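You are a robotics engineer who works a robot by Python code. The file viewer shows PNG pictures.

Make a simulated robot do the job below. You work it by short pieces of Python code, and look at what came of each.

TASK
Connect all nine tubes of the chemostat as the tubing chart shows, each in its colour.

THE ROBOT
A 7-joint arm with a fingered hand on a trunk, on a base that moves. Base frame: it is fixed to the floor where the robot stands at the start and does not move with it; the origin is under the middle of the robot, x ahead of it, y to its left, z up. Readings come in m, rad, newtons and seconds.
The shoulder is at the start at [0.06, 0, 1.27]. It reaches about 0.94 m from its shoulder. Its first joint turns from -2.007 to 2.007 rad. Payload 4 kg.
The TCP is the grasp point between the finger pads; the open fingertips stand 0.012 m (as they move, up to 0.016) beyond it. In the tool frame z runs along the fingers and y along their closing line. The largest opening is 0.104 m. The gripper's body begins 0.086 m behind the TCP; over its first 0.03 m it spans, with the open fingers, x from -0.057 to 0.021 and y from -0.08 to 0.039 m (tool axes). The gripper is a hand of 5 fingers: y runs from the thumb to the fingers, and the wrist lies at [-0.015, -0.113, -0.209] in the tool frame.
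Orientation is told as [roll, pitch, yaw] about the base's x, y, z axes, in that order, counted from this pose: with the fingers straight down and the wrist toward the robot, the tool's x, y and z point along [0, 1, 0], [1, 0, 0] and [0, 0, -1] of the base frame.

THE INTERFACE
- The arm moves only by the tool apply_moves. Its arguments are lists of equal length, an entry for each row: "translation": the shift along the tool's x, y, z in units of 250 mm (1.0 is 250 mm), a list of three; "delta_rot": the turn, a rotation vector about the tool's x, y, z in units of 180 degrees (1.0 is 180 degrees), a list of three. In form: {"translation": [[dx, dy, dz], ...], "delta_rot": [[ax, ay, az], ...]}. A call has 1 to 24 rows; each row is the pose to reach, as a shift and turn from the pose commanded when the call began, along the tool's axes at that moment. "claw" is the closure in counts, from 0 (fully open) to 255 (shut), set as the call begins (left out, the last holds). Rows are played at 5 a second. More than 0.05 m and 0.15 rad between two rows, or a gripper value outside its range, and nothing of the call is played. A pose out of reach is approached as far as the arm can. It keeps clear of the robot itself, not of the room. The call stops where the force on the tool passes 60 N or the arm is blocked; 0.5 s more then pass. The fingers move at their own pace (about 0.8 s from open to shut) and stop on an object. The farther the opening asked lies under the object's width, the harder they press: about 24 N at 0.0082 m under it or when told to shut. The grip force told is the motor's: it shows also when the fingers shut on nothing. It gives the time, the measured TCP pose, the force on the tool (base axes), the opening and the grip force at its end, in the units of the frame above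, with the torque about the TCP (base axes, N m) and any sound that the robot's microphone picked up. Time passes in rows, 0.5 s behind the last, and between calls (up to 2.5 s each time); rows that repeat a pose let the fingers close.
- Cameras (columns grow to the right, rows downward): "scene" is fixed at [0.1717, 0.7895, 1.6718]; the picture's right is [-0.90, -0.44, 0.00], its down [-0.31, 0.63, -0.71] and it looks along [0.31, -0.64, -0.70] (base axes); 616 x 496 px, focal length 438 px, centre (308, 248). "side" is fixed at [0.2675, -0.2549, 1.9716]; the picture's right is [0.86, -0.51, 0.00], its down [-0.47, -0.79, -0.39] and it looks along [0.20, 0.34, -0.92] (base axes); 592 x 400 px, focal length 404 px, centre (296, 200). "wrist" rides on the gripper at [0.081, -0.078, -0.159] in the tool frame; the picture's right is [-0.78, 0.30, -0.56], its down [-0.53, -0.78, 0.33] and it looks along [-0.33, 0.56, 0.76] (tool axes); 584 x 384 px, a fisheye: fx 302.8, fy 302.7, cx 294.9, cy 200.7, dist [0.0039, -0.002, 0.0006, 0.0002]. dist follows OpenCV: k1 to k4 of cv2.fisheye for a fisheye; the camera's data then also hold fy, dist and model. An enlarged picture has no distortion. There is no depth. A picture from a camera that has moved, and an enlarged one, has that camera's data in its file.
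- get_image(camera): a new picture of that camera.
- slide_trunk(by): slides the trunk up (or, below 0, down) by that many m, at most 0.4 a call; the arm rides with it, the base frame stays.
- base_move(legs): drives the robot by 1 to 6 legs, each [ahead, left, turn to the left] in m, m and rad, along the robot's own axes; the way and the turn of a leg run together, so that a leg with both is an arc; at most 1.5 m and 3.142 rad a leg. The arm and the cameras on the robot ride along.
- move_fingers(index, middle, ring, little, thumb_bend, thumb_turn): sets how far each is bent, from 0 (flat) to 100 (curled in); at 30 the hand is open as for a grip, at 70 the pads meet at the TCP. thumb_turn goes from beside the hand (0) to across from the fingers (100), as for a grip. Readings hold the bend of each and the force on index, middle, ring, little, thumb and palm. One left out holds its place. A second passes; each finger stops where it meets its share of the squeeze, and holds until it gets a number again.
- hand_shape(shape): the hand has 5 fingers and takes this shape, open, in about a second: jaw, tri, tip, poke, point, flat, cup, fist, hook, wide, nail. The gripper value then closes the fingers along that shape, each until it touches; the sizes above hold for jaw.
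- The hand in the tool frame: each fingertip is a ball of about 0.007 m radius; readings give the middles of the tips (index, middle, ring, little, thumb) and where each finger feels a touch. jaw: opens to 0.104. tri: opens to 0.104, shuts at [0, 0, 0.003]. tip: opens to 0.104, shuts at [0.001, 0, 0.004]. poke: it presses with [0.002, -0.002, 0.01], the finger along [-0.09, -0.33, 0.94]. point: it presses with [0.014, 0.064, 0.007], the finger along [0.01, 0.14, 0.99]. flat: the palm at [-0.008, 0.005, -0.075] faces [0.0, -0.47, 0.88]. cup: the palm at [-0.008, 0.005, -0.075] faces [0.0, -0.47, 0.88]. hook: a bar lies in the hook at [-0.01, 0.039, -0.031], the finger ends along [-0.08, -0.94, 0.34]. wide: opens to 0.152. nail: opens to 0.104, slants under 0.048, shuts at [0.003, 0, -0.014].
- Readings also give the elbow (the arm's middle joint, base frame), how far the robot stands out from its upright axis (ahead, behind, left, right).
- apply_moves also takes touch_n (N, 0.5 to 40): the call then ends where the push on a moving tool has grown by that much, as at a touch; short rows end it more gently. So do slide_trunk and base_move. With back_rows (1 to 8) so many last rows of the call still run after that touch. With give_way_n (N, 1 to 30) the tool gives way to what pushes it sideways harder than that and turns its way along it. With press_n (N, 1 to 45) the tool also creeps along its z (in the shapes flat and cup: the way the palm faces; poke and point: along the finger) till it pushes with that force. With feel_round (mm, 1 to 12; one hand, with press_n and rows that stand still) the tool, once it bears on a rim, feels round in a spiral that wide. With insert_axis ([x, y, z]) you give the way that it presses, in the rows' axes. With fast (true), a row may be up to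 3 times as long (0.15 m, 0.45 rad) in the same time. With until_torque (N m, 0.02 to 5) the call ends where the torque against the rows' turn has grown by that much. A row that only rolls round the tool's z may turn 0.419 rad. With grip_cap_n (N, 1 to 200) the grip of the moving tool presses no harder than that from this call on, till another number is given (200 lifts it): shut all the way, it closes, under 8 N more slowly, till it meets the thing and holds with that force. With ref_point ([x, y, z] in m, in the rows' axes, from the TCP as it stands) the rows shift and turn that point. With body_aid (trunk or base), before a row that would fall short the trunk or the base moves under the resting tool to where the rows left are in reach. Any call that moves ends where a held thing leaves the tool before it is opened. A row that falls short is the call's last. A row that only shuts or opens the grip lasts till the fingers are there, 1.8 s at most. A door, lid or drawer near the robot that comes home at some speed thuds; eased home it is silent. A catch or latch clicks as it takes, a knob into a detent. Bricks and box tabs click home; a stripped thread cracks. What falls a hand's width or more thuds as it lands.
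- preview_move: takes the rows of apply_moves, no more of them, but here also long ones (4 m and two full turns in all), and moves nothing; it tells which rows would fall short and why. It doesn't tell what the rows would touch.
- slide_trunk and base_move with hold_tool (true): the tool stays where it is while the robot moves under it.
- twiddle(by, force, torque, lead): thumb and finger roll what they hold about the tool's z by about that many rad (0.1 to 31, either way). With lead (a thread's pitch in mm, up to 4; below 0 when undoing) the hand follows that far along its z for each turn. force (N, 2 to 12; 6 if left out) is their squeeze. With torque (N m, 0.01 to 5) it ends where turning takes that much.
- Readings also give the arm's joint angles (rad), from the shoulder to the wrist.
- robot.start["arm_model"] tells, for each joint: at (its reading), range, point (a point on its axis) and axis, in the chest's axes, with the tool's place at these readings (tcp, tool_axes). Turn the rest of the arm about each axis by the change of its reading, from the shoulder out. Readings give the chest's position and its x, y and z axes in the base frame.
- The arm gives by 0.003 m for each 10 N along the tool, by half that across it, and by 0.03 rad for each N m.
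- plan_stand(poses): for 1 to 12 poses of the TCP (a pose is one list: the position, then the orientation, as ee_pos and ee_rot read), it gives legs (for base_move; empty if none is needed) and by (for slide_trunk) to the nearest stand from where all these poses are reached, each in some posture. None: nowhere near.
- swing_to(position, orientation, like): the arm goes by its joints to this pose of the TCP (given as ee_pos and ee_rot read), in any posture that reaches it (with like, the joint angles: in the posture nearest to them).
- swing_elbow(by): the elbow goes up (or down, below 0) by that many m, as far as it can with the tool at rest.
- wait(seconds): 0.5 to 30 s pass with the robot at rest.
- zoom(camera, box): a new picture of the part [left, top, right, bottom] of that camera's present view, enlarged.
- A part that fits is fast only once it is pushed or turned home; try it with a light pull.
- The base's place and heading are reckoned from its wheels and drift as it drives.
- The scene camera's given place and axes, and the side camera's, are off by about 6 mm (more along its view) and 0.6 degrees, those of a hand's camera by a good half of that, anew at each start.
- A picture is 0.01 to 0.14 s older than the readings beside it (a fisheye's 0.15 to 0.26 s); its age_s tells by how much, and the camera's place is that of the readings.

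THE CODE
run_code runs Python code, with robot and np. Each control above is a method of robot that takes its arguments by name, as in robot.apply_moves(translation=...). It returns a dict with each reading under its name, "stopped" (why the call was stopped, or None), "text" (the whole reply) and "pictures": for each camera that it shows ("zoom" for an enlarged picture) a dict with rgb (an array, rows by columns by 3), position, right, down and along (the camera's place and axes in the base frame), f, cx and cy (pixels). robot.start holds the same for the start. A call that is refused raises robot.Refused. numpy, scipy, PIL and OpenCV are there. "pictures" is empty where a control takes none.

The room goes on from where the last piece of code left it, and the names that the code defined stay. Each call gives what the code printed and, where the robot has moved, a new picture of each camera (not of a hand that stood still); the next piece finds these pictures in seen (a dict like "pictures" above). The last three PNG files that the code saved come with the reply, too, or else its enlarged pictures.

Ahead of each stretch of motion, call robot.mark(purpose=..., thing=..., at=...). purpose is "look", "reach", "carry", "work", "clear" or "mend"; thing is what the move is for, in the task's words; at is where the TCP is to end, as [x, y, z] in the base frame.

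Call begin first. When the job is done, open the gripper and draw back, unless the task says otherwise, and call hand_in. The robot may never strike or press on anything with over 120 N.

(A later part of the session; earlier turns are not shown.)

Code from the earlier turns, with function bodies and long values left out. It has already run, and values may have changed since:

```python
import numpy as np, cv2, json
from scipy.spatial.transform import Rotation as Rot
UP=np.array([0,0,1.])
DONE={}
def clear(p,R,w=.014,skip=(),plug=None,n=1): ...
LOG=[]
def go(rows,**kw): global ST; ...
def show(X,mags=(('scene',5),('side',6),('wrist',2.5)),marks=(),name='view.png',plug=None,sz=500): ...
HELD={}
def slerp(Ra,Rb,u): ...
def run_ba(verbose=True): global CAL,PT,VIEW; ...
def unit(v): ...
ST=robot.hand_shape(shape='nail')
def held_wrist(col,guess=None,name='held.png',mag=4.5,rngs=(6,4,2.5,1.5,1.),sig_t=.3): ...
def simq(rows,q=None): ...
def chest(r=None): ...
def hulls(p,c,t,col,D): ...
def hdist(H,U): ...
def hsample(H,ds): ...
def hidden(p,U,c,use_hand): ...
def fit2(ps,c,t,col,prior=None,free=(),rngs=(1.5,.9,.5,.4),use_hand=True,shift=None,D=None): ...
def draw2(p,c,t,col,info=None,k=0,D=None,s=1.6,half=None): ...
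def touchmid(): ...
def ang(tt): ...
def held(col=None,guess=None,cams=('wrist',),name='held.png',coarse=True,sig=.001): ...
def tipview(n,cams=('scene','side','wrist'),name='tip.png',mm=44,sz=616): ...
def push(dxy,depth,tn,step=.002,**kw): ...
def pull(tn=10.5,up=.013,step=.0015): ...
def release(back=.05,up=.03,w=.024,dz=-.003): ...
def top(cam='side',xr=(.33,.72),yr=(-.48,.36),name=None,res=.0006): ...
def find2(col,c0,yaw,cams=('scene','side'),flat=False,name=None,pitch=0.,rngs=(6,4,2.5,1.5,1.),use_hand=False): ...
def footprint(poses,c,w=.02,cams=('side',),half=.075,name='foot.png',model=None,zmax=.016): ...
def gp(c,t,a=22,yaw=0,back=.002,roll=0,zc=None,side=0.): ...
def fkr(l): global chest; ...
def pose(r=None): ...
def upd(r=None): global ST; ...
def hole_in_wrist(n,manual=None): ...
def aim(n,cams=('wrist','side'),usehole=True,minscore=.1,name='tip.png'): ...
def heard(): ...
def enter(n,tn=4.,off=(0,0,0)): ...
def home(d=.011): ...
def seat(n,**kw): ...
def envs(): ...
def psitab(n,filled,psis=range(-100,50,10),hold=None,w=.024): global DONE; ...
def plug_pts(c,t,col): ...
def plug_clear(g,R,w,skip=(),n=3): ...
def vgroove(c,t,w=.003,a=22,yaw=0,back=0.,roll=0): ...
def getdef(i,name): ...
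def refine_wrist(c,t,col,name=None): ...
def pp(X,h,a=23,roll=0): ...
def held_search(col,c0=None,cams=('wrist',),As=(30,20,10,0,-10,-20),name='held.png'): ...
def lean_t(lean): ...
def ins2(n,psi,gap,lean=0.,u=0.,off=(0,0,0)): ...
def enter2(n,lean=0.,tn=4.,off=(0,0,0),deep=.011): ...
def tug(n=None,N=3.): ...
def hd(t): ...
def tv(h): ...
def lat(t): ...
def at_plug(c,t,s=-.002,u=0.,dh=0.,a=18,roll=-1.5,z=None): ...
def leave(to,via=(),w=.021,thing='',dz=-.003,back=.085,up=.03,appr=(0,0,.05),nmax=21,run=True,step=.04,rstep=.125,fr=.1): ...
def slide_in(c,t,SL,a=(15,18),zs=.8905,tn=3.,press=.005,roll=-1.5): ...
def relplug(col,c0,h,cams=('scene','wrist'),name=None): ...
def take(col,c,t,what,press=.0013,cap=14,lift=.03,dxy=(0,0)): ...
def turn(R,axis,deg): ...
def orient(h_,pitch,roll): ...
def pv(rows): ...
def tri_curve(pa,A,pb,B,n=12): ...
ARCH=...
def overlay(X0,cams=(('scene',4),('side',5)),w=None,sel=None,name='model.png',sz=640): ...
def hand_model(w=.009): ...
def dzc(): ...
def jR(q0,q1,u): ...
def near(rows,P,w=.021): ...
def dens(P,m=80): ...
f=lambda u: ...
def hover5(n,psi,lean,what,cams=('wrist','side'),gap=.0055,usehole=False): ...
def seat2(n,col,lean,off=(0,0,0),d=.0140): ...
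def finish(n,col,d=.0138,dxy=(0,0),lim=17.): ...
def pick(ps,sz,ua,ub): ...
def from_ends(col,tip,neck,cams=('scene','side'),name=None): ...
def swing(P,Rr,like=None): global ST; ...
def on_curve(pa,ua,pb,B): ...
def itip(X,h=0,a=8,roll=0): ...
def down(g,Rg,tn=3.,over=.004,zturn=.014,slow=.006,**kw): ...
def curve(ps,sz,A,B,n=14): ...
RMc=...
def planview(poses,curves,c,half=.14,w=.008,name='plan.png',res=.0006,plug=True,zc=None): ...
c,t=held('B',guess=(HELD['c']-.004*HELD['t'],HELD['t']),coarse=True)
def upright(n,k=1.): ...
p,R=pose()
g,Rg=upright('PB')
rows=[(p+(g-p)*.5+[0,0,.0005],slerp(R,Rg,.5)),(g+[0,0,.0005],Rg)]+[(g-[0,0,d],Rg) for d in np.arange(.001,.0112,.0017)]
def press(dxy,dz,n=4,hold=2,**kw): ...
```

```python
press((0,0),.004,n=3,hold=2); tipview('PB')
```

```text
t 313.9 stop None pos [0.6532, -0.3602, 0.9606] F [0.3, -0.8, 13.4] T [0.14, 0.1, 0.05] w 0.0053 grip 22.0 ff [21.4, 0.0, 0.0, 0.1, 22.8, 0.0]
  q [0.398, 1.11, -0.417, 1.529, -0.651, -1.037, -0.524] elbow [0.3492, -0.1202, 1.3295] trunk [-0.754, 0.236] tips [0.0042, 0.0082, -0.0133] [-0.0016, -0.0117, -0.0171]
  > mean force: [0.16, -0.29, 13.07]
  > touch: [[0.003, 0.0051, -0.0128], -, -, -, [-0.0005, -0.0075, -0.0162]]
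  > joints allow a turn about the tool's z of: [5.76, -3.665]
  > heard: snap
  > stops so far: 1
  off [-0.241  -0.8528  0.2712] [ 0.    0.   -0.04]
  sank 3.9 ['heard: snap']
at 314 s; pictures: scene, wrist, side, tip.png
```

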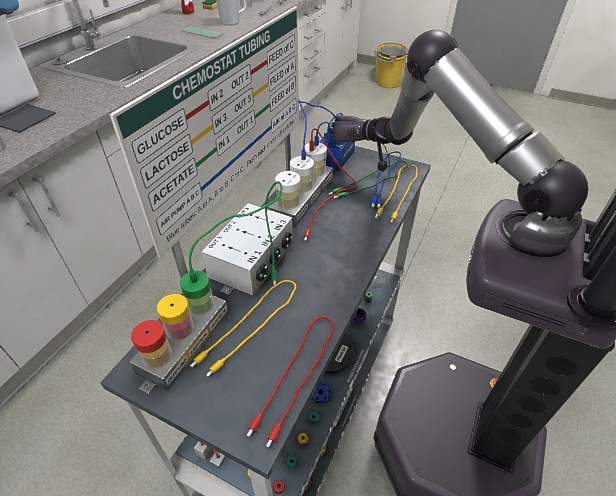

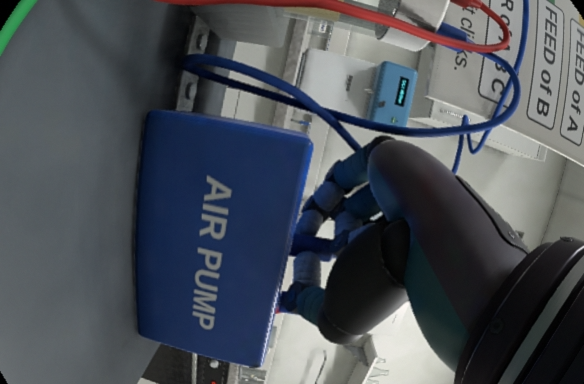

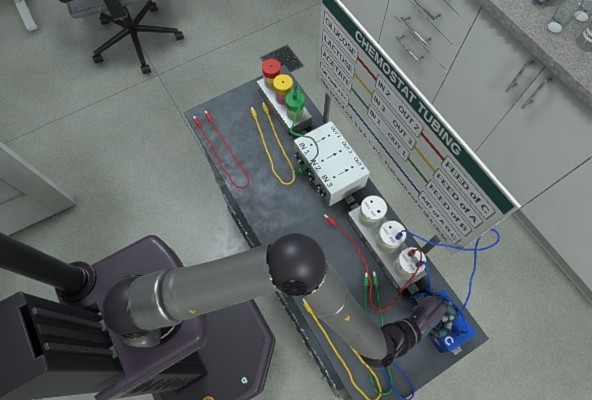

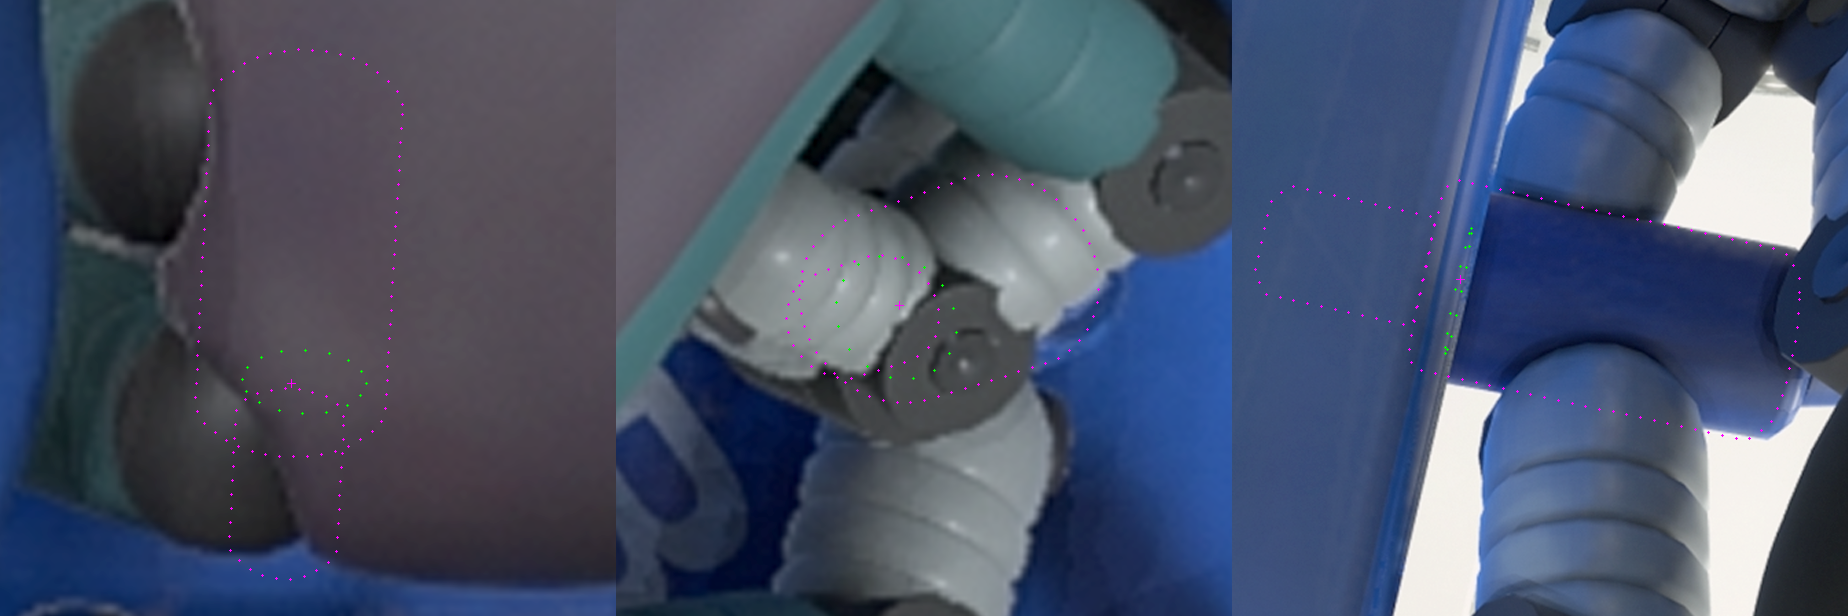

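```python
F=tug('PB'); print(F)
if F<-1.2: DONE['PB']='B'
print(DONE)
ps=show(np.array([.58,.14,.99]),mags=(('scene',2.6),('side',2.8)),sz=620)
```

```text
t 315.0 stop None pos [0.6531, -0.3599, 0.9611] F [3.0, 0.4, -1.6] T [-0.03, -0.06, 0.03] w 0.0047 grip 22.4 ff [22.2, 0.1, 0.0, 0.0, 21.4, 0.0]
  q [0.396, 1.096, -0.419, 1.539, -0.661, -1.031, -0.518] elbow [0.3483, -0.1202, 1.3359] trunk [-0.754, 0.236] tips [0.0042, 0.0082, -0.0133] [-0.0011, -0.0102, -0.0163]
  > touch: [[0.0036, 0.0066, -0.0133], -, -, -, [0.0002, -0.0066, -0.0146]]
  > joints allow a turn about the tool's z of: [5.934, -3.665]
  > stops so far: 1
  off [ 0.2387 -0.264  -9.3232] [ 0.1   0.51 -0.04]
-1.6
{'PC': 'B', 'AC': 'B', 'FC': 'R', 'ACE': 'G', 'AB': 'B', 'PB': 'B'}
at 315 s; pictures: scene, wrist, side, view.png
```

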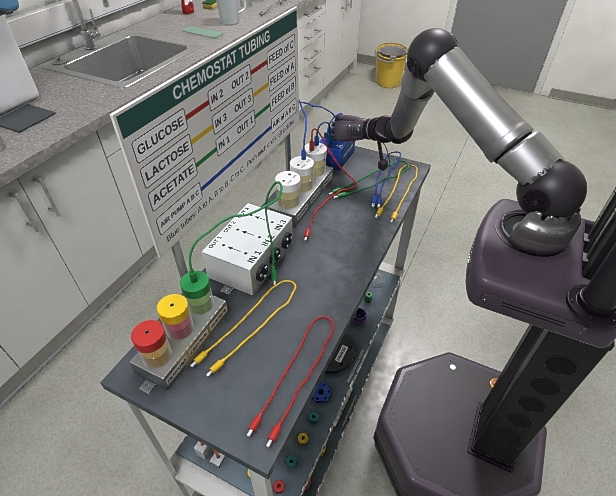

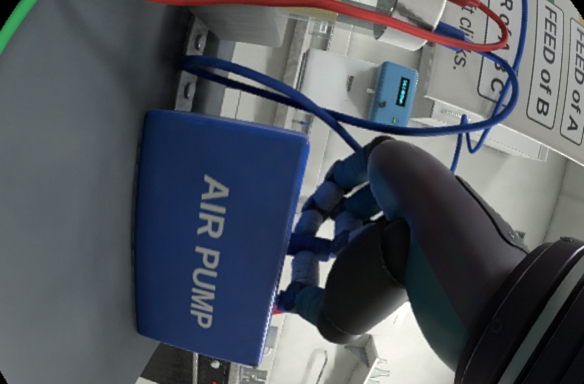

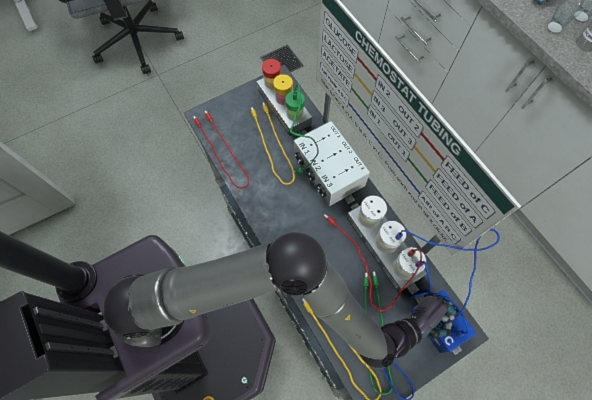

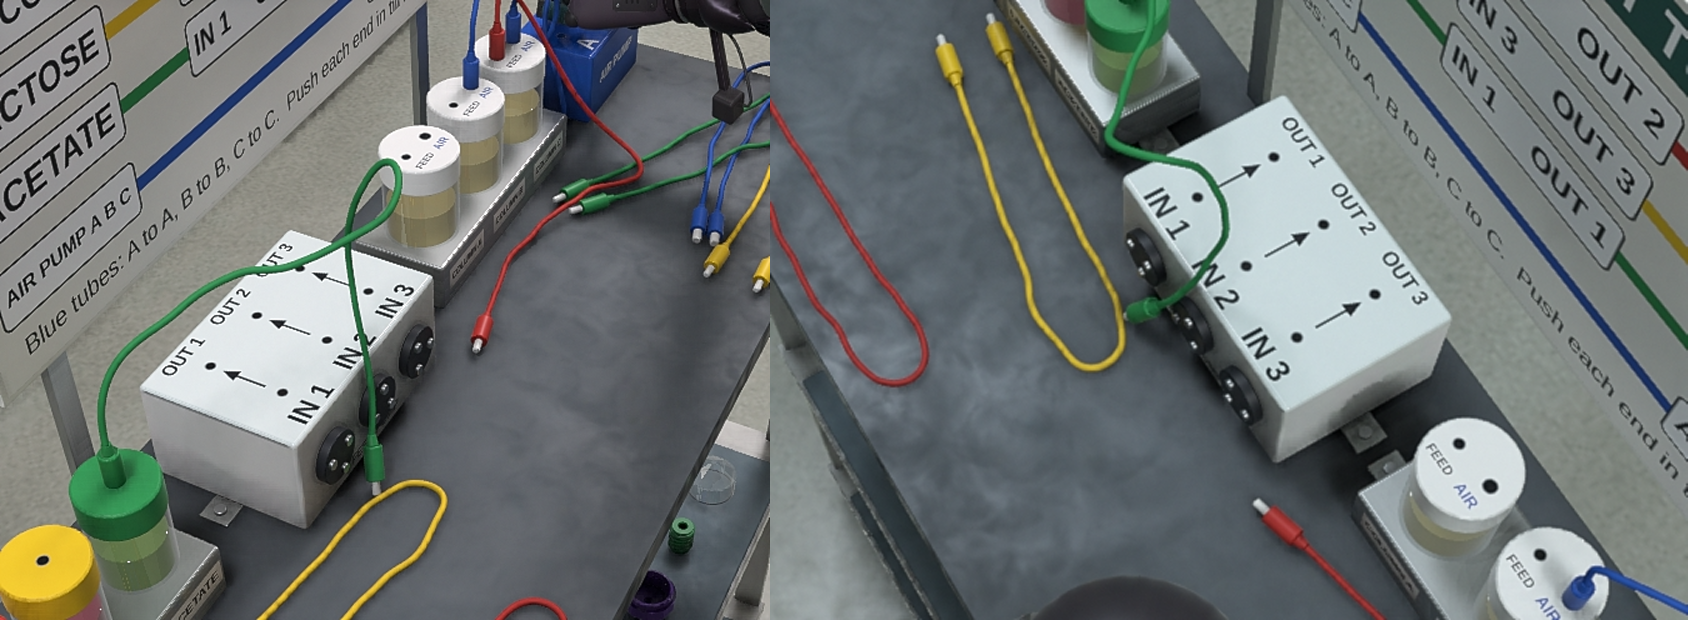

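```python
cR,tR=find2('R',(.558,.028),-15,name='f.png',flat=False)
print(ARCH.round(3))
for a in(15,18,22,25):
    print(a,[(y,clear(*gp(cR,tR,a=a,yaw=y,back=.002,roll=-1.5),.021,skip=('table',))) for y in(10,5,0,-5,-10)])
```

```text
plug [0.5579 0.0283 0.8872] yaw -14.6 pitch 0.8 inl 94 96
[[0.645 0.366 1.034]
 [0.643 0.358 1.07 ]
 [0.632 0.338 1.094]
 [0.617 0.311 1.106]
 [0.6   0.283 1.113]
 [0.583 0.26  1.111]
 [0.561 0.243 1.115]
 [0.536 0.221 1.125]
 [0.526 0.198 1.137]
 [0.537 0.179 1.14 ]
 [0.561 0.174 1.123]
 [0.576 0.169 1.085]
 [0.585 0.166 1.04 ]
 [0.583 0.171 0.994]
 [0.572 0.181 0.95 ]
 [0.56  0.198 0.914]]
15 [(10, (-0.008, 'colA', 'lMCP')), (5, (-0.0033, 'rackC', 'lMCP')), (0, (0.0005, 'rackC', 'rMCP')), (-5, (0.0012, 'rackC', 'iPIP')), (-10, (-0.002, 'rackC', 'iPIP'))]
18 [(10, (-0.0094, 'colA', 'lMCP')), (5, (-0.0044, 'rackC', 'lMCP')), (0, (-0.0001, 'rackC', 'rMCP')), (-5, (-0.0007, 'rackC', 'iPIP')), (-10, (-0.0038, 'rackC', 'iPIP'))]
22 [(10, (-0.0109, 'colA', 'lMCP')), (5, (-0.0063, 'rackC', 'lMCP')), (0, (-0.0023, 'rackC', 'rMCP')), (-5, (-0.0032, 'rackC', 'iPIP')), (-10, (-0.0059, 'rackC', 'iPIP'))]
25 [(10, (-0.0117, 'colA', 'lMCP')), (5, (-0.0085, 'rackC', 'lMCP')), (0, (-0.0032, 'rackC', 'rMCP')), (-5, (-0.005, 'rackC', 'iPIP')), (-10, (-0.0071, 'rackC', 'iPIP'))]
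at 315 s; pictures: f.png
```

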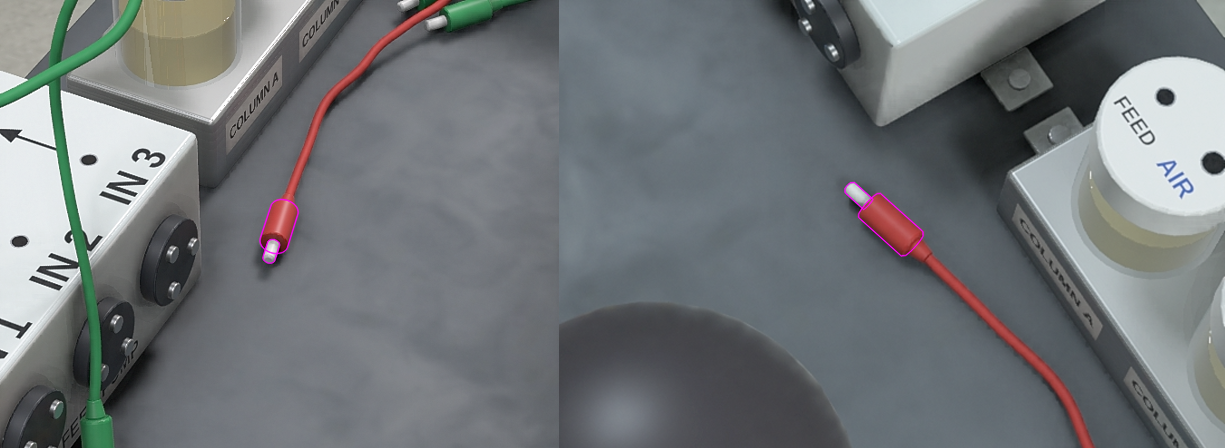

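```python
for r in LOG:
    if r.get('shape')=='nail' and r['width']>.019: print(round(r['time'],1),r['width'],r['fingertips'][0],r['fingertips'][4],end=' | ')
print()
for w in(.021,.028,.034,.04):
  for a in(18,22):
    off=-(w/2-.007-.002)
    print(w,a,[(y,clear(*gp(cR,tR,a=a,yaw=y,back=.001,roll=-1.5,side=off),w,skip=('table',))) for y in(4,0,-4)])
```

```text
20.3 0.0268 [0.0023, 0.0196, -0.0135] [0.0018, -0.0213, -0.0152] | 21.4 0.0268 [0.0013, 0.0209, -0.0134] [0.0018, -0.0213, -0.0152] | 84.0 0.022 [0.0027, 0.0182, -0.0139] [0.0035, -0.0189, -0.015] | 84.5 0.0222 [0.0027, 0.0182, -0.0139] [0.0035, -0.0189, -0.015] | 86.9 0.0219 [0.0027, 0.0182, -0.0139] [0.0035, -0.0189, -0.015] | 139.1 0.0248 [0.0031, 0.0195, -0.0138] [0.0022, -0.0197, -0.0159] | 143.9 0.0204 [0.0031, 0.0176, -0.0131] [0.0015, -0.019, -0.0148] | 146.1 0.021 [0.0025, 0.0175, -0.0142] [0.0025, -0.0187, -0.0145] | 166.9 0.0245 [0.0014, 0.0195, -0.0144] [0.002, -0.0197, -0.0144] | 174.3 0.0206 [0.0031, 0.0178, -0.0142] [0.0025, -0.018, -0.0149] | 176.2 0.0209 [0.0016, 0.0177, -0.0139] [0.0025, -0.018, -0.0149] | 199.0 0.0217 [0.0034, 0.0177, -0.0142] [0.0023, -0.0191, -0.0151] | 202.6 0.0215 [0.0034, 0.0177, -0.0142] [0.0023, -0.0191, -0.0151] | 204.4 0.0215 [0.0034, 0.0177, -0.0142] [0.0022, -0.0179, -0.0143] | 251.3 0.0213 [0.0023, 0.0181, -0.0137] [0.0031, -0.0178, -0.0162] | 255.3 0.0213 [0.0023, 0.0181, -0.0137] [0.0031, -0.0178, -0.0162] | 257.2 0.0218 [0.0023, 0.0181, -0.0137] [0.0031, -0.0178, -0.0162] | 277.9 0.0208 [0.0031, 0.0184, -0.0148] [0.0028, -0.0184, -0.0153] | 280.9 0.0208 [0.0031, 0.0184, -0.0148] [0.0028, -0.0184, -0.0153] | 283.1 0.1021 [0.0004, 0.0577, 0.0021] [-0.0004, -0.0603, 0.0026] | 286.8 0.1021 [0.0004, 0.0577, 0.0021] [-0.0004, -0.0603, 0.0026] | 289.0 0.023 [0.0029,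 0.0174, -0.0141] [0.0021, -0.0199, -0.0162] | 292.1 0.0227 [0.0027, 0.0189, -0.0139] [0.0021, -0.0189, -0.0143] | 
0.021 18 [(4, (-0.0017, 'rackC', 'lMCP')), (0, (0.0013, 'rackC', 'rMCP')), (-4, (0.0011, 'rackC', 'iPIP'))]
0.021 22 [(4, (-0.0041, 'rackC', 'lMCP')), (0, (-0.0007, 'rackC', 'rMCP')), (-4, (-0.0013, 'rackC', 'iPIP'))]
0.028 18 [(4, (0.0016, 'rackC', 'lMCP')), (0, (0.004, 'rackC', 'iPIP')), (-4, (0.0017, 'rackC', 'iPIP'))]
0.028 22 [(4, (-0.0011, 'rackC', 'lMCP')), (0, (0.0015, 'rackC', 'iPIP')), (-4, (-0.0006, 'rackC', 'iPIP'))]
0.034 18 [(4, (0.0043, 'rackC', 'rMCP')), (0, (0.0043, 'rackC', 'iPIP')), (-4, (0.0024, 'rackC', 'iPIP'))]
0.034 22 [(4, (0.0016, 'rackC', 'lMCP')), (0, (0.002, 'rackC', 'iPIP')), (-4, (0.0002, 'rackC', 'iPIP'))]
0.04 18 [(4, (0.0068, 'rackC', 'lMCP')), (0, (0.0052, 'rackC', 'iPIP')), (-4, (0.0031, 'rackC', 'iPIP'))]
0.04 22 [(4, (0.0043, 'rackC', 'lMCP')), (0, (0.003, 'rackC', 'iPIP')), (-4, (0.0011, 'rackC', 'iPIP'))]
at 315 s; pictures: none, as the robot has not moved
```

```python
g,Rg=gp(cR,tR,a=20,yaw=0,back=.001,roll=-1.5,side=-.005)
hov=g+[-.003,0,.028]
rows=leave((hov,Rg),via=[((.50,-.27,1.03),.3),((.50,-.05,1.0),.92)],w=.028,thing='free end of the red tube from column C',dz=0.,back=.07,up=.03,appr=(-.012,-.003,.04),run=False)
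print([r[0].round(3).tolist() for r in rows]); print(min(near(rows,dens(RMc),.028),key=lambda x:x[1]), min(near(rows,dens(ARCH),.028),key=lambda x:x[1]))
```

```text
rows 20 steps [0.038 0.117] least 0 (0.0032, 'air', 'ttip') end (0.0087, 'colA', 'palm') forearm (0.112, 'colB') qend [ 0.1   0.85 -0.14  1.87 -1.37 -0.65  1.21] ik 0.0
   ['every row is in reach']
[(-0.0007, 'air', 'tIP'), (0.0032, 'air', 'ttip'), (0.0105, 'air', 'ttip'), (0.0283, 'air', 'ttip'), (0.0308, 'colC', 'iPIP')]
[[0.654, -0.36, 0.962], [0.654, -0.36, 0.962], [0.649, -0.355, 0.963], [0.64, -0.347, 0.966], [0.628, -0.335, 0.972], [0.611, -0.32, 0.984], [0.587, -0.306, 0.997], [0.554, -0.292, 1.01], [0.527, -0.273, 1.019], [0.513, -0.249, 1.021], [0.506, -0.223, 1.021], [0.502, -0.197, 1.019], [0.5, -0.169, 1.016], [0.5, -0.141, 1.012], [0.501, -0.112, 1.007], [0.503, -0.081, 1.0], [0.508, -0.048, 0.989], [0.518, -0.015, 0.973], [0.531, 0.01, 0.949], [0.542, 0.023, 0.927], [0.548, 0.028, 0.91], [0.551, 0.03, 0.901], [0.551, 0.03, 0.901]]
(5, 30, 'iPIP') (19, 138, 'iPIP')
at 315 s; pictures: scene, wrist, side
```

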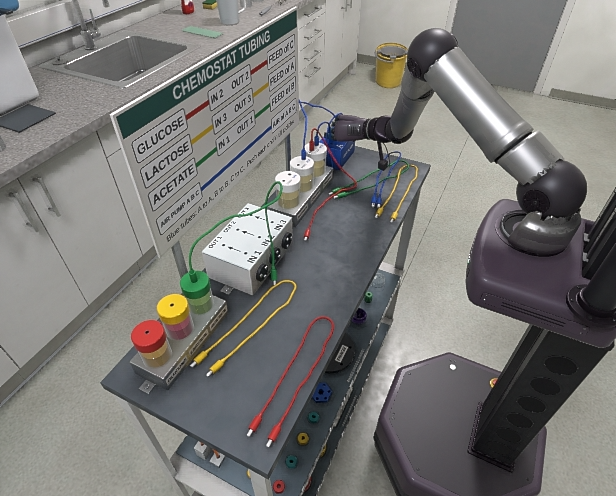

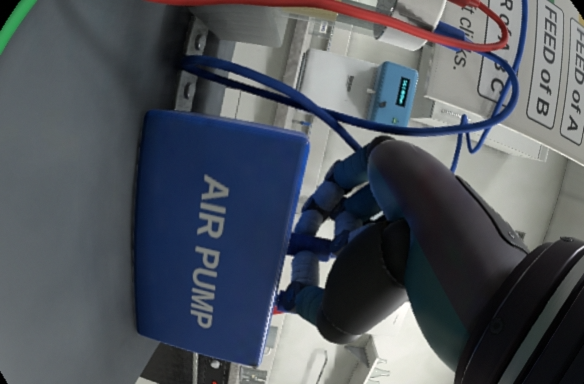

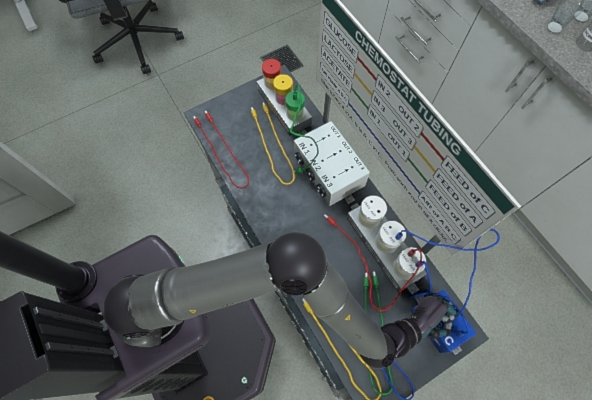

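```python
rows=leave((hov,Rg),via=[((.50,-.27,1.03),.3),((.50,-.05,1.0),.92)],w=.028,thing='free end of the red tube from column C',dz=.0006,back=.07,up=.03,appr=(-.012,-.003,.04),run=True)
cR2,tR2=find2('R',cR,-15,cams=('scene','wrist'),name='f.png')
ps=show(np.array([.6,-.24,.99]),mags=(('scene',4),('side',3)),sz=560)
```

```text
rows 20 steps [0.038 0.117] least 0 (0.0038, 'air', 'ttip') end (0.0087, 'colA', 'palm') forearm (0.112, 'colB') qend [ 0.1   0.85 -0.14  1.87 -1.37 -0.65  1.21] ik 0.0
   ['every row is in reach']
[(-0.0001, 'air', 'tIP'), (0.0038, 'air', 'ttip'), (0.0111, 'air', 'ttip'), (0.0288, 'air', 'ttip'), (0.031, 'colC', 'iPIP')]
t 321.3 stop None pos [0.5479, 0.0304, 0.9022] F [0.6, -0.3, 1.2] T [0.0, -0.01, -0.01] w 0.0292 grip 0.1 ff [0.1, 0.0, 0.0, 0.0, 0.1, 0.0]
  q [0.098, 0.84, -0.143, 1.883, -1.372, -0.658, 1.213] elbow [0.3193, -0.0243, 1.4052] trunk [-0.754, 0.236] tips [0.0018, 0.0225, -0.0141] [0.0013, -0.0214, -0.0149]
  > joints allow a turn about the tool's z of: [3.84, -5.585]
  > stops so far: 1
  off [-2.6701  0.6121  1.1277] [-0.12  0.12  0.27]
plug [0.5599 0.0344 0.8872] yaw 0.5 pitch -0.2 inl 144 149
at 321 s; pictures: scene, wrist, side, f.png, view.png
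```

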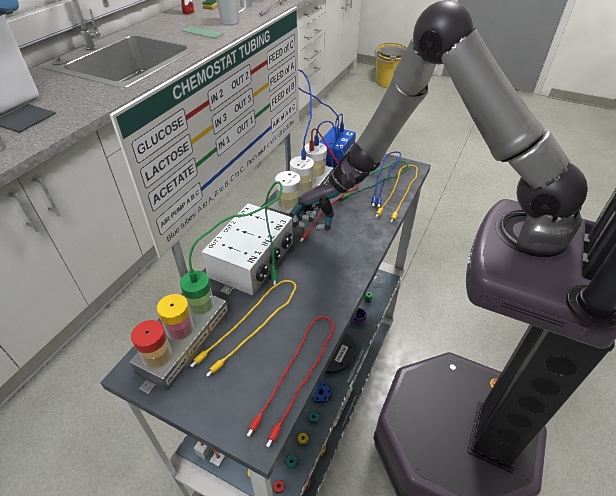

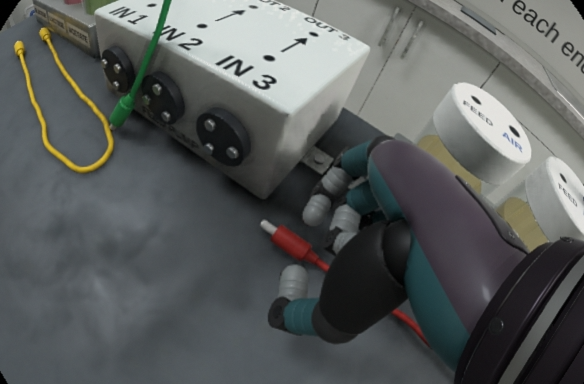

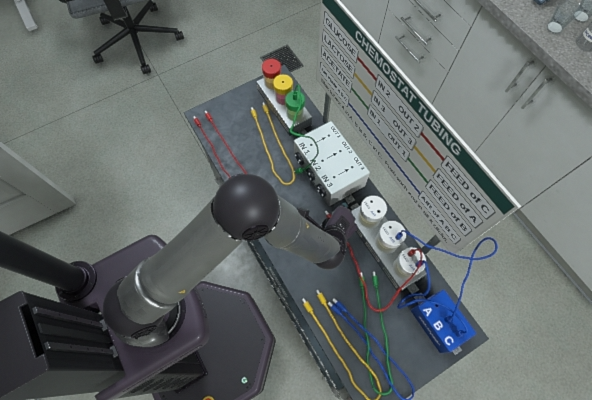

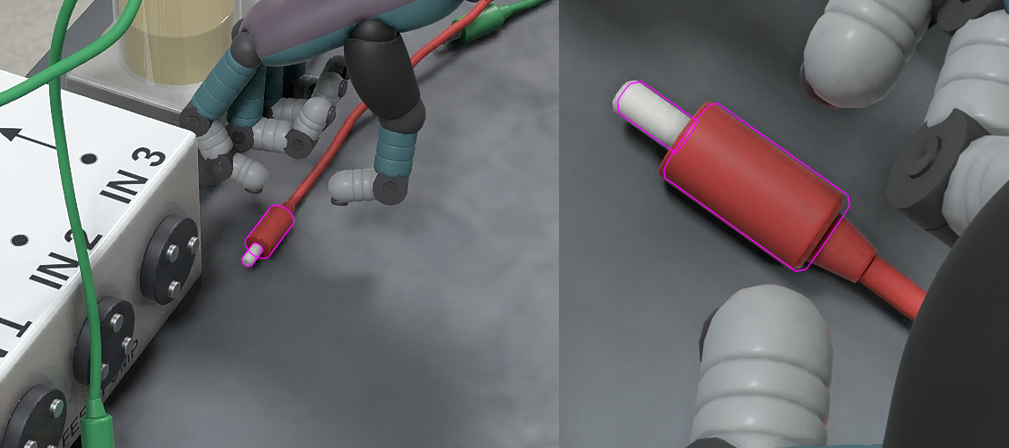

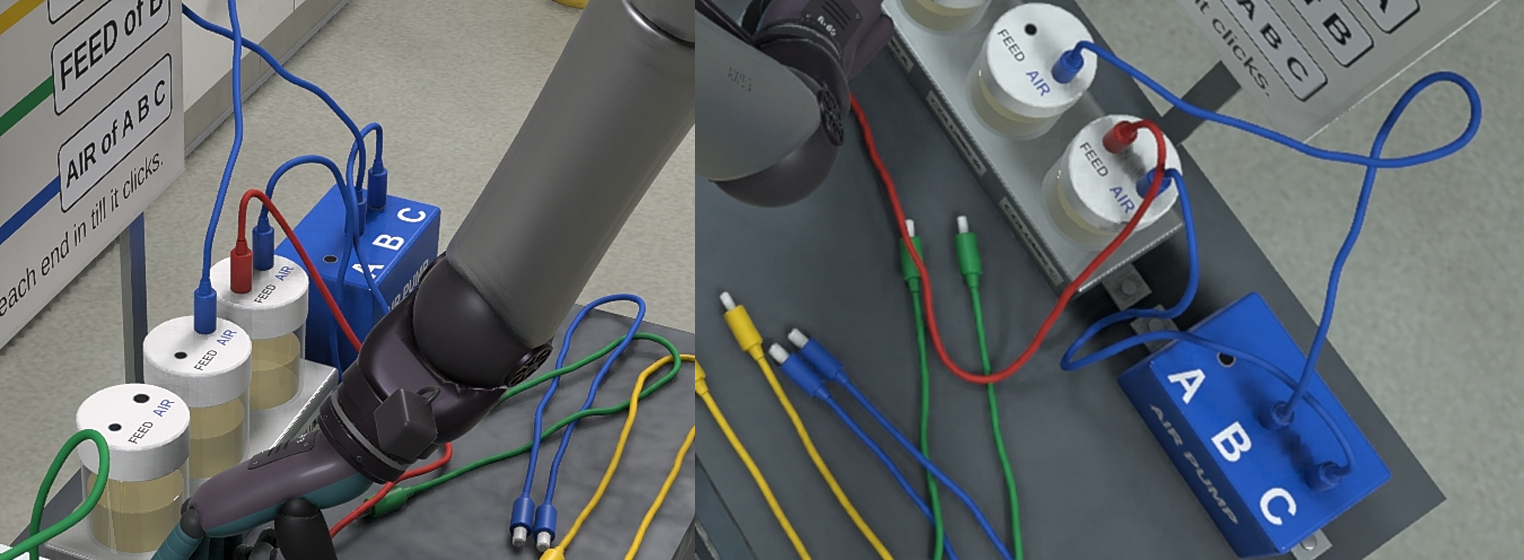

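```python
cR,tR=cR2,tR2
for w,off in((.028,-.005),):
  for a in(15,18,22):
    print(w,a,[(y,clear(*gp(cR,tR,a=a,yaw=y,back=.002,roll=-1.5,side=off),w,skip=('table',))) for y in(20,16,12,8,4,0)])
ps=show(np.array([.585,.03,.9]),mags=(('scene',6),('side',6),('wrist',2)),sz=480)
```

```text
0.028 15 [(20, (-0.0003, 'rackC', 'lMCP')), (16, (0.0028, 'rackC', 'rMCP')), (12, (0.0054, 'rackC', 'rMCP')), (8, (0.0061, 'rackC', 'iPIP')), (4, (0.0038, 'rackC', 'iPIP')), (0, (0.0016, 'rackC', 'iPIP'))]
0.028 18 [(20, (-0.0015, 'rackC', 'lMCP')), (16, (0.0021, 'rackC', 'rMCP')), (12, (0.0048, 'rackC', 'rMCP')), (8, (0.0042, 'rackC', 'iPIP')), (4, (0.002, 'rackC', 'iPIP')), (0, (-0.0, 'rackC', 'iPIP'))]
0.028 22 [(20, (-0.0035, 'rackC', 'lMCP')), (16, (-0.0, 'rackC', 'rMCP')), (12, (0.0031, 'rackC', 'rMCP')), (8, (0.0018, 'rackC', 'iPIP')), (4, (-0.0004, 'rackC', 'iPIP')), (0, (-0.002, 'rackC', 'iPIP'))]
at 321 s; pictures: view.png
```

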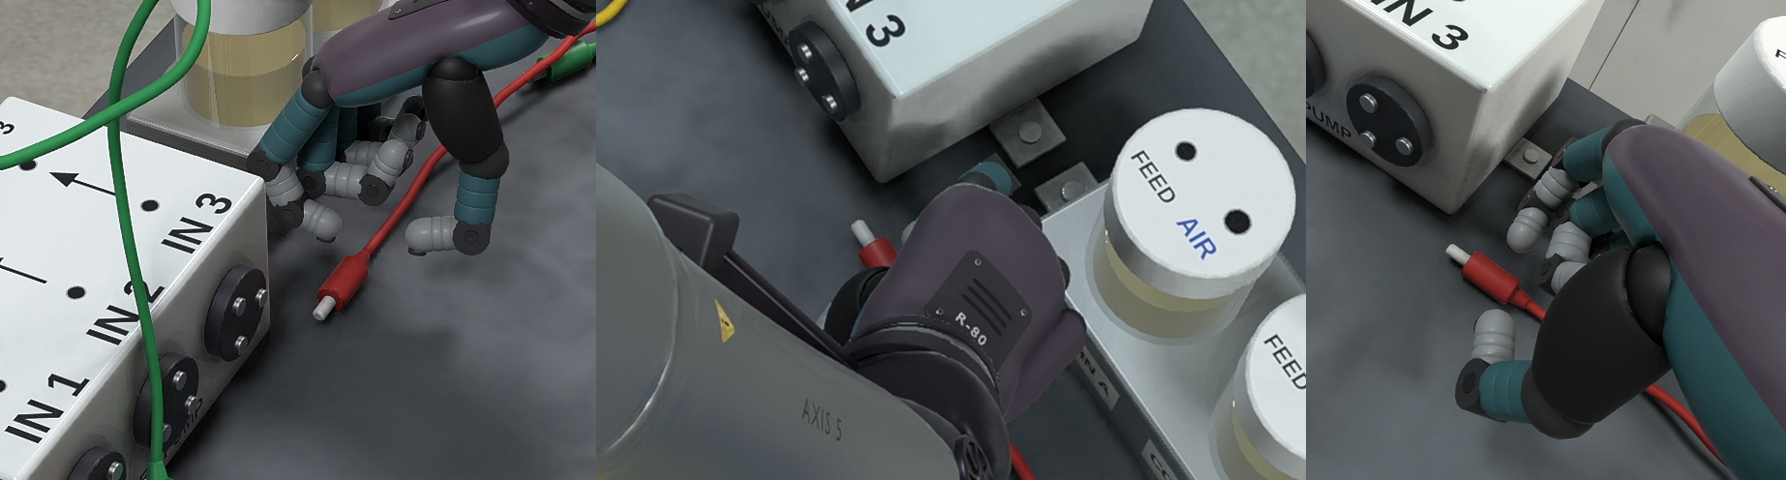

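```python
g,Rg=gp(cR,tR,a=19,yaw=12,back=.0015,roll=-1.5,side=-.005)
print(g,clear(g,Rg,.029,n=4),clear(g+[0,0,.012],Rg,.029,n=2))
robot.mark(purpose='reach',thing='free end of the red tube from column C',at=g.tolist())
r=down(g,Rg,zturn=.018)
ps=show(cR,mags=(('scene',6),('wrist',4)))
```

```text
[0.5559 0.0349 0.8727] [(-0.0012, 'table', 'ttip'), (0.0044, 'rackC', 'rMCP'), (0.0073, 'colA', 'palm'), (0.0218, 'pump', 'iDIP')] [(0.0067, 'rackC', 'rMCP'), (0.0073, 'colA', 'palm')]
t 324.0 stop stopped in row 11: the force on the tool changed by as much as was asked; the commanded pose now lies on the row's line, as far along as the tool got pos [0.5567, 0.0336, 0.8737] F [-1.0, 0.5, 1.5] T [-0.01, -0.02, 0.01] w 0.0288 grip 0.0 ff [0.0, 0.9, 0.0, 0.0, 1.0, 0.1]
  q [0.061, 0.904, -0.136, 1.876, -1.168, -0.607, 1.07] elbow [0.3349, -0.0177, 1.393] trunk [-0.754, 0.236] tips [0.0018, 0.0225, -0.0141] [0.0013, -0.0214, -0.0149]
  > touch: [-, [-0.0129, 0.0409, -0.0556], -, -, [-0.0028, -0.024, -0.0071]]
  > joints allow a turn about the tool's z of: [3.665, -5.585]
  > stops so far: 1
  > stopped in row 11: the force on the tool changed by as much as was asked; the commanded pose now lies on the row's line, as far along as the tool got
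  off [ 0.5775 -1.0713  5.1902] [-0.27 -0.23 -0.14]
at 324 s; pictures: scene, wrist, side, view.png
```

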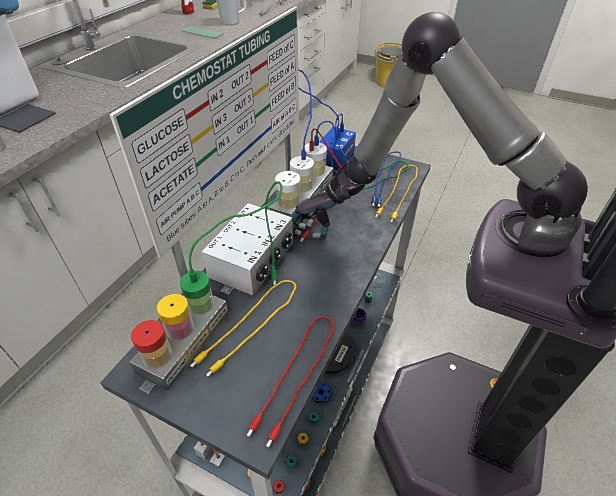

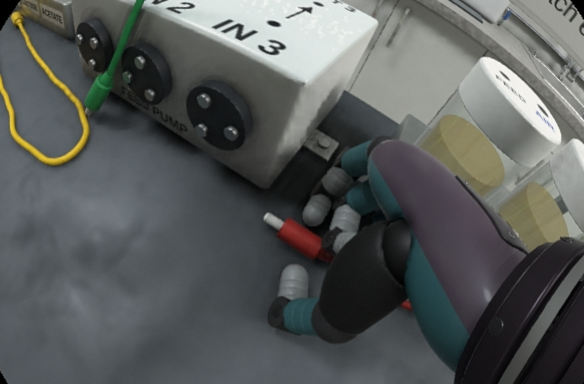

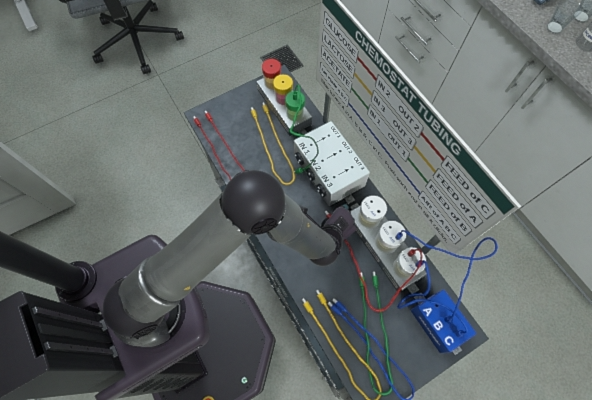

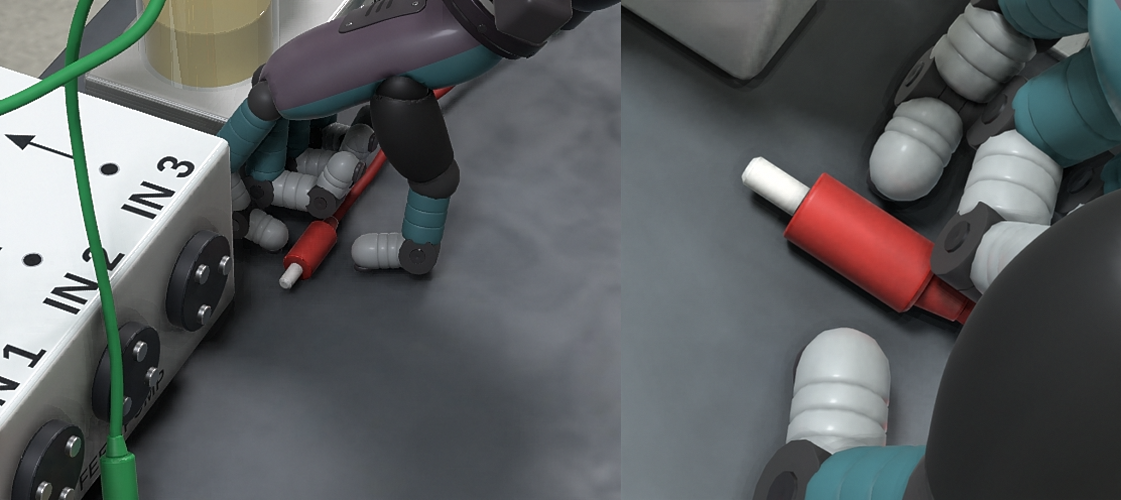

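```python
def take2(col,c,t,what,shift=(0,0),press=.0013,cap=20,lift=.03,dxy=(0,0)):
    p,R=pose(); q=p+np.r_[shift,-press]; robot.mark(purpose='reach',thing=what,at=q.tolist())
    go([(q,R)]*5,claw=255,grip_cap_n=cap)
    p,R=pose(); m=touchmid(); t2=R.T@t; t2[1]*=.2; t2=unit(t2); HELD.update(c=m+.002*t2,t=t2,col=col)
    if ST['width']>.0045:
        rows=[(p+np.r_[np.array(dxy)*u,lift*u],R) for u in(.08,.2,.42,.68,.9,1,1)]
        robot.mark(purpose='carry',thing=what,at=rows[-1][0].tolist())
        go(rows)
        if ST['width']>.004: held(col)
take2('R',cR,tR,'free end of the red tube from column C',shift=(-.002,0),press=.0016,dxy=(-.014,0))
```

```text
t 325.6 stop None pos [0.5549, 0.0329, 0.8733] F [0.7, 0.5, 3.6] T [0.03, 0.0, -0.05] w 0.0075 grip 10.4 ff [10.0, 0.0, 0.0, 0.2, 10.6, 0.1]
  q [0.061, 0.908, -0.136, 1.878, -1.162, -0.613, 1.061] elbow [0.3349, -0.0177, 1.393] trunk [-0.754, 0.236] tips [0.0031, 0.0098, -0.014] [0.0024, -0.0129, -0.0156]
  > mean force: [-0.48, -0.01, 2.33]
  > touch: [[0.0044, 0.0054, -0.014], -, -, -, [0.0019, -0.0079, -0.0152]]
  > joints allow a turn about the tool's z of: [3.665, -5.585]
  > stops so far: 1
  off [ 0.6994 -0.038   0.282 ] [ 0.03 -0.01  0.05]
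t 327.3 stop None pos [0.542, 0.0335, 0.9031] F [0.0, -1.1, 0.4] T [-0.01, -0.01, 0.01] w 0.0071 grip 9.1 ff [9.1, 0.0, 0.1, 0.1, 9.1, 0.0]
  q [0.066, 0.812, -0.138, 1.948, -1.211, -0.6, 1.101] elbow [0.3121, -0.0168, 1.4157] trunk [-0.754, 0.236] tips [0.003, 0.0103, -0.0131] [0.0028, -0.0128, -0.0156]
  > touch: [[0.0047, 0.0049, -0.0134], -, -, -, [0.002, -0.0075, -0.0149]]
  > joints allow a turn about the tool's z of: [3.84, -5.585]
  > stops so far: 1
  off [ 0.5656  0.2694 -1.0777] [-0.05  0.03 -0.12]
held [  5.8  -1.2 -11.8] a,side (np.float64(19.4), np.float64(3.2)) pinch at -3.3 miss [ 0.5  0.1 -1.5] inl 63 67 shift [[-0.0, 0.0]] | world tip [0.5365 0.0596 0.915 ] tilt [-8.  56.7]
at 327 s; pictures: scene, wrist, side, held.png
```

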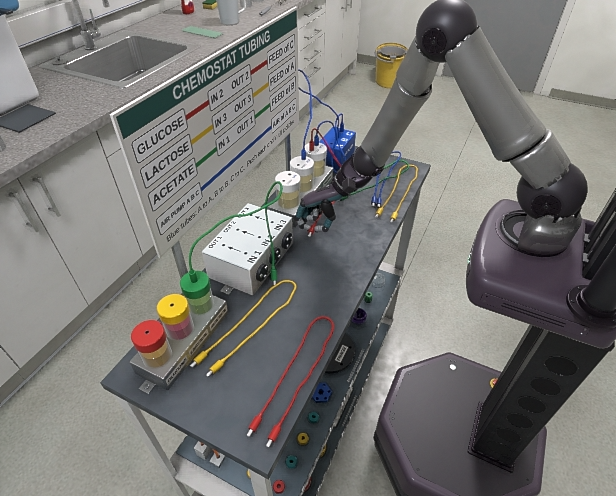

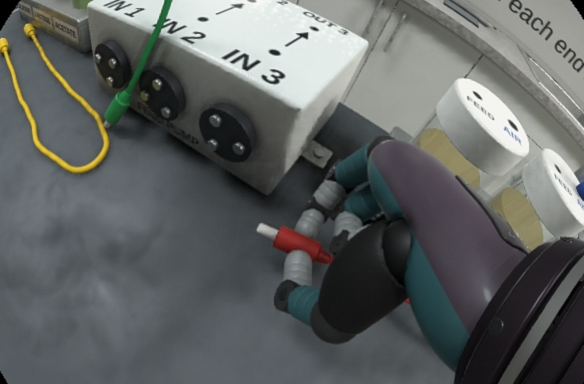

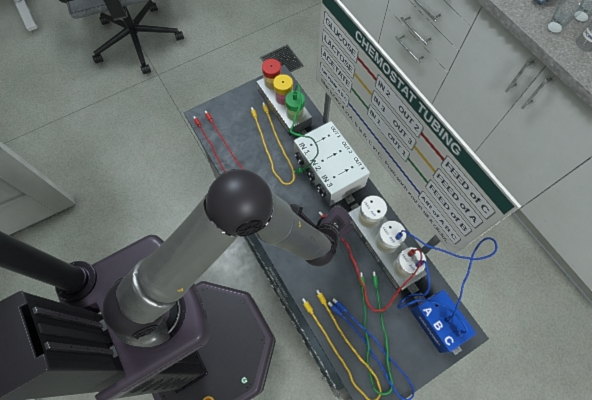

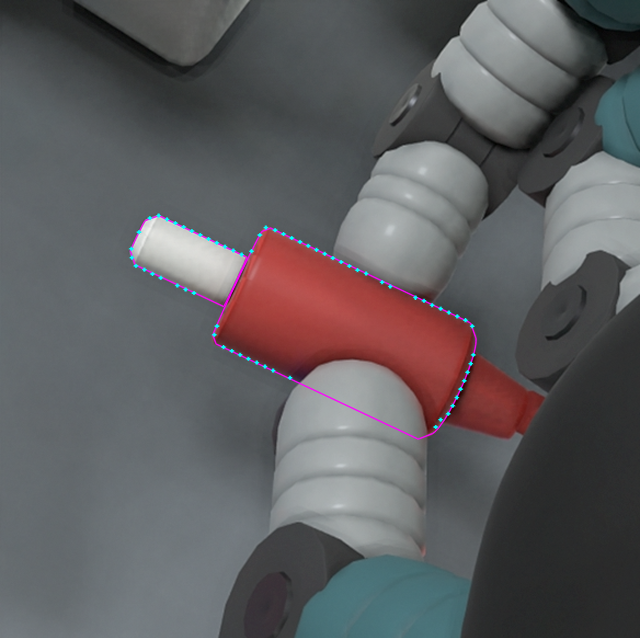

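```python
psitab('OUT2',list(DONE),psis=range(-50,50,10))
planview([ins2('OUT2',ps_,.004,3) for ps_ in(-30,-15,0,20)],[(ARCH,(0,160,0))],np.array([.56,.2,1.03]),half=.2,res=.001)
```

```text
OUT2 ['PC', 'AC', 'FC', 'ACE', 'AB', 'PB'] -50:21 -40:26 -30:31 -20:36 -10:41 0:43 10:38 20:33 30:25 40:-8(colA/cam)
at 327 s; pictures: plan.png
```

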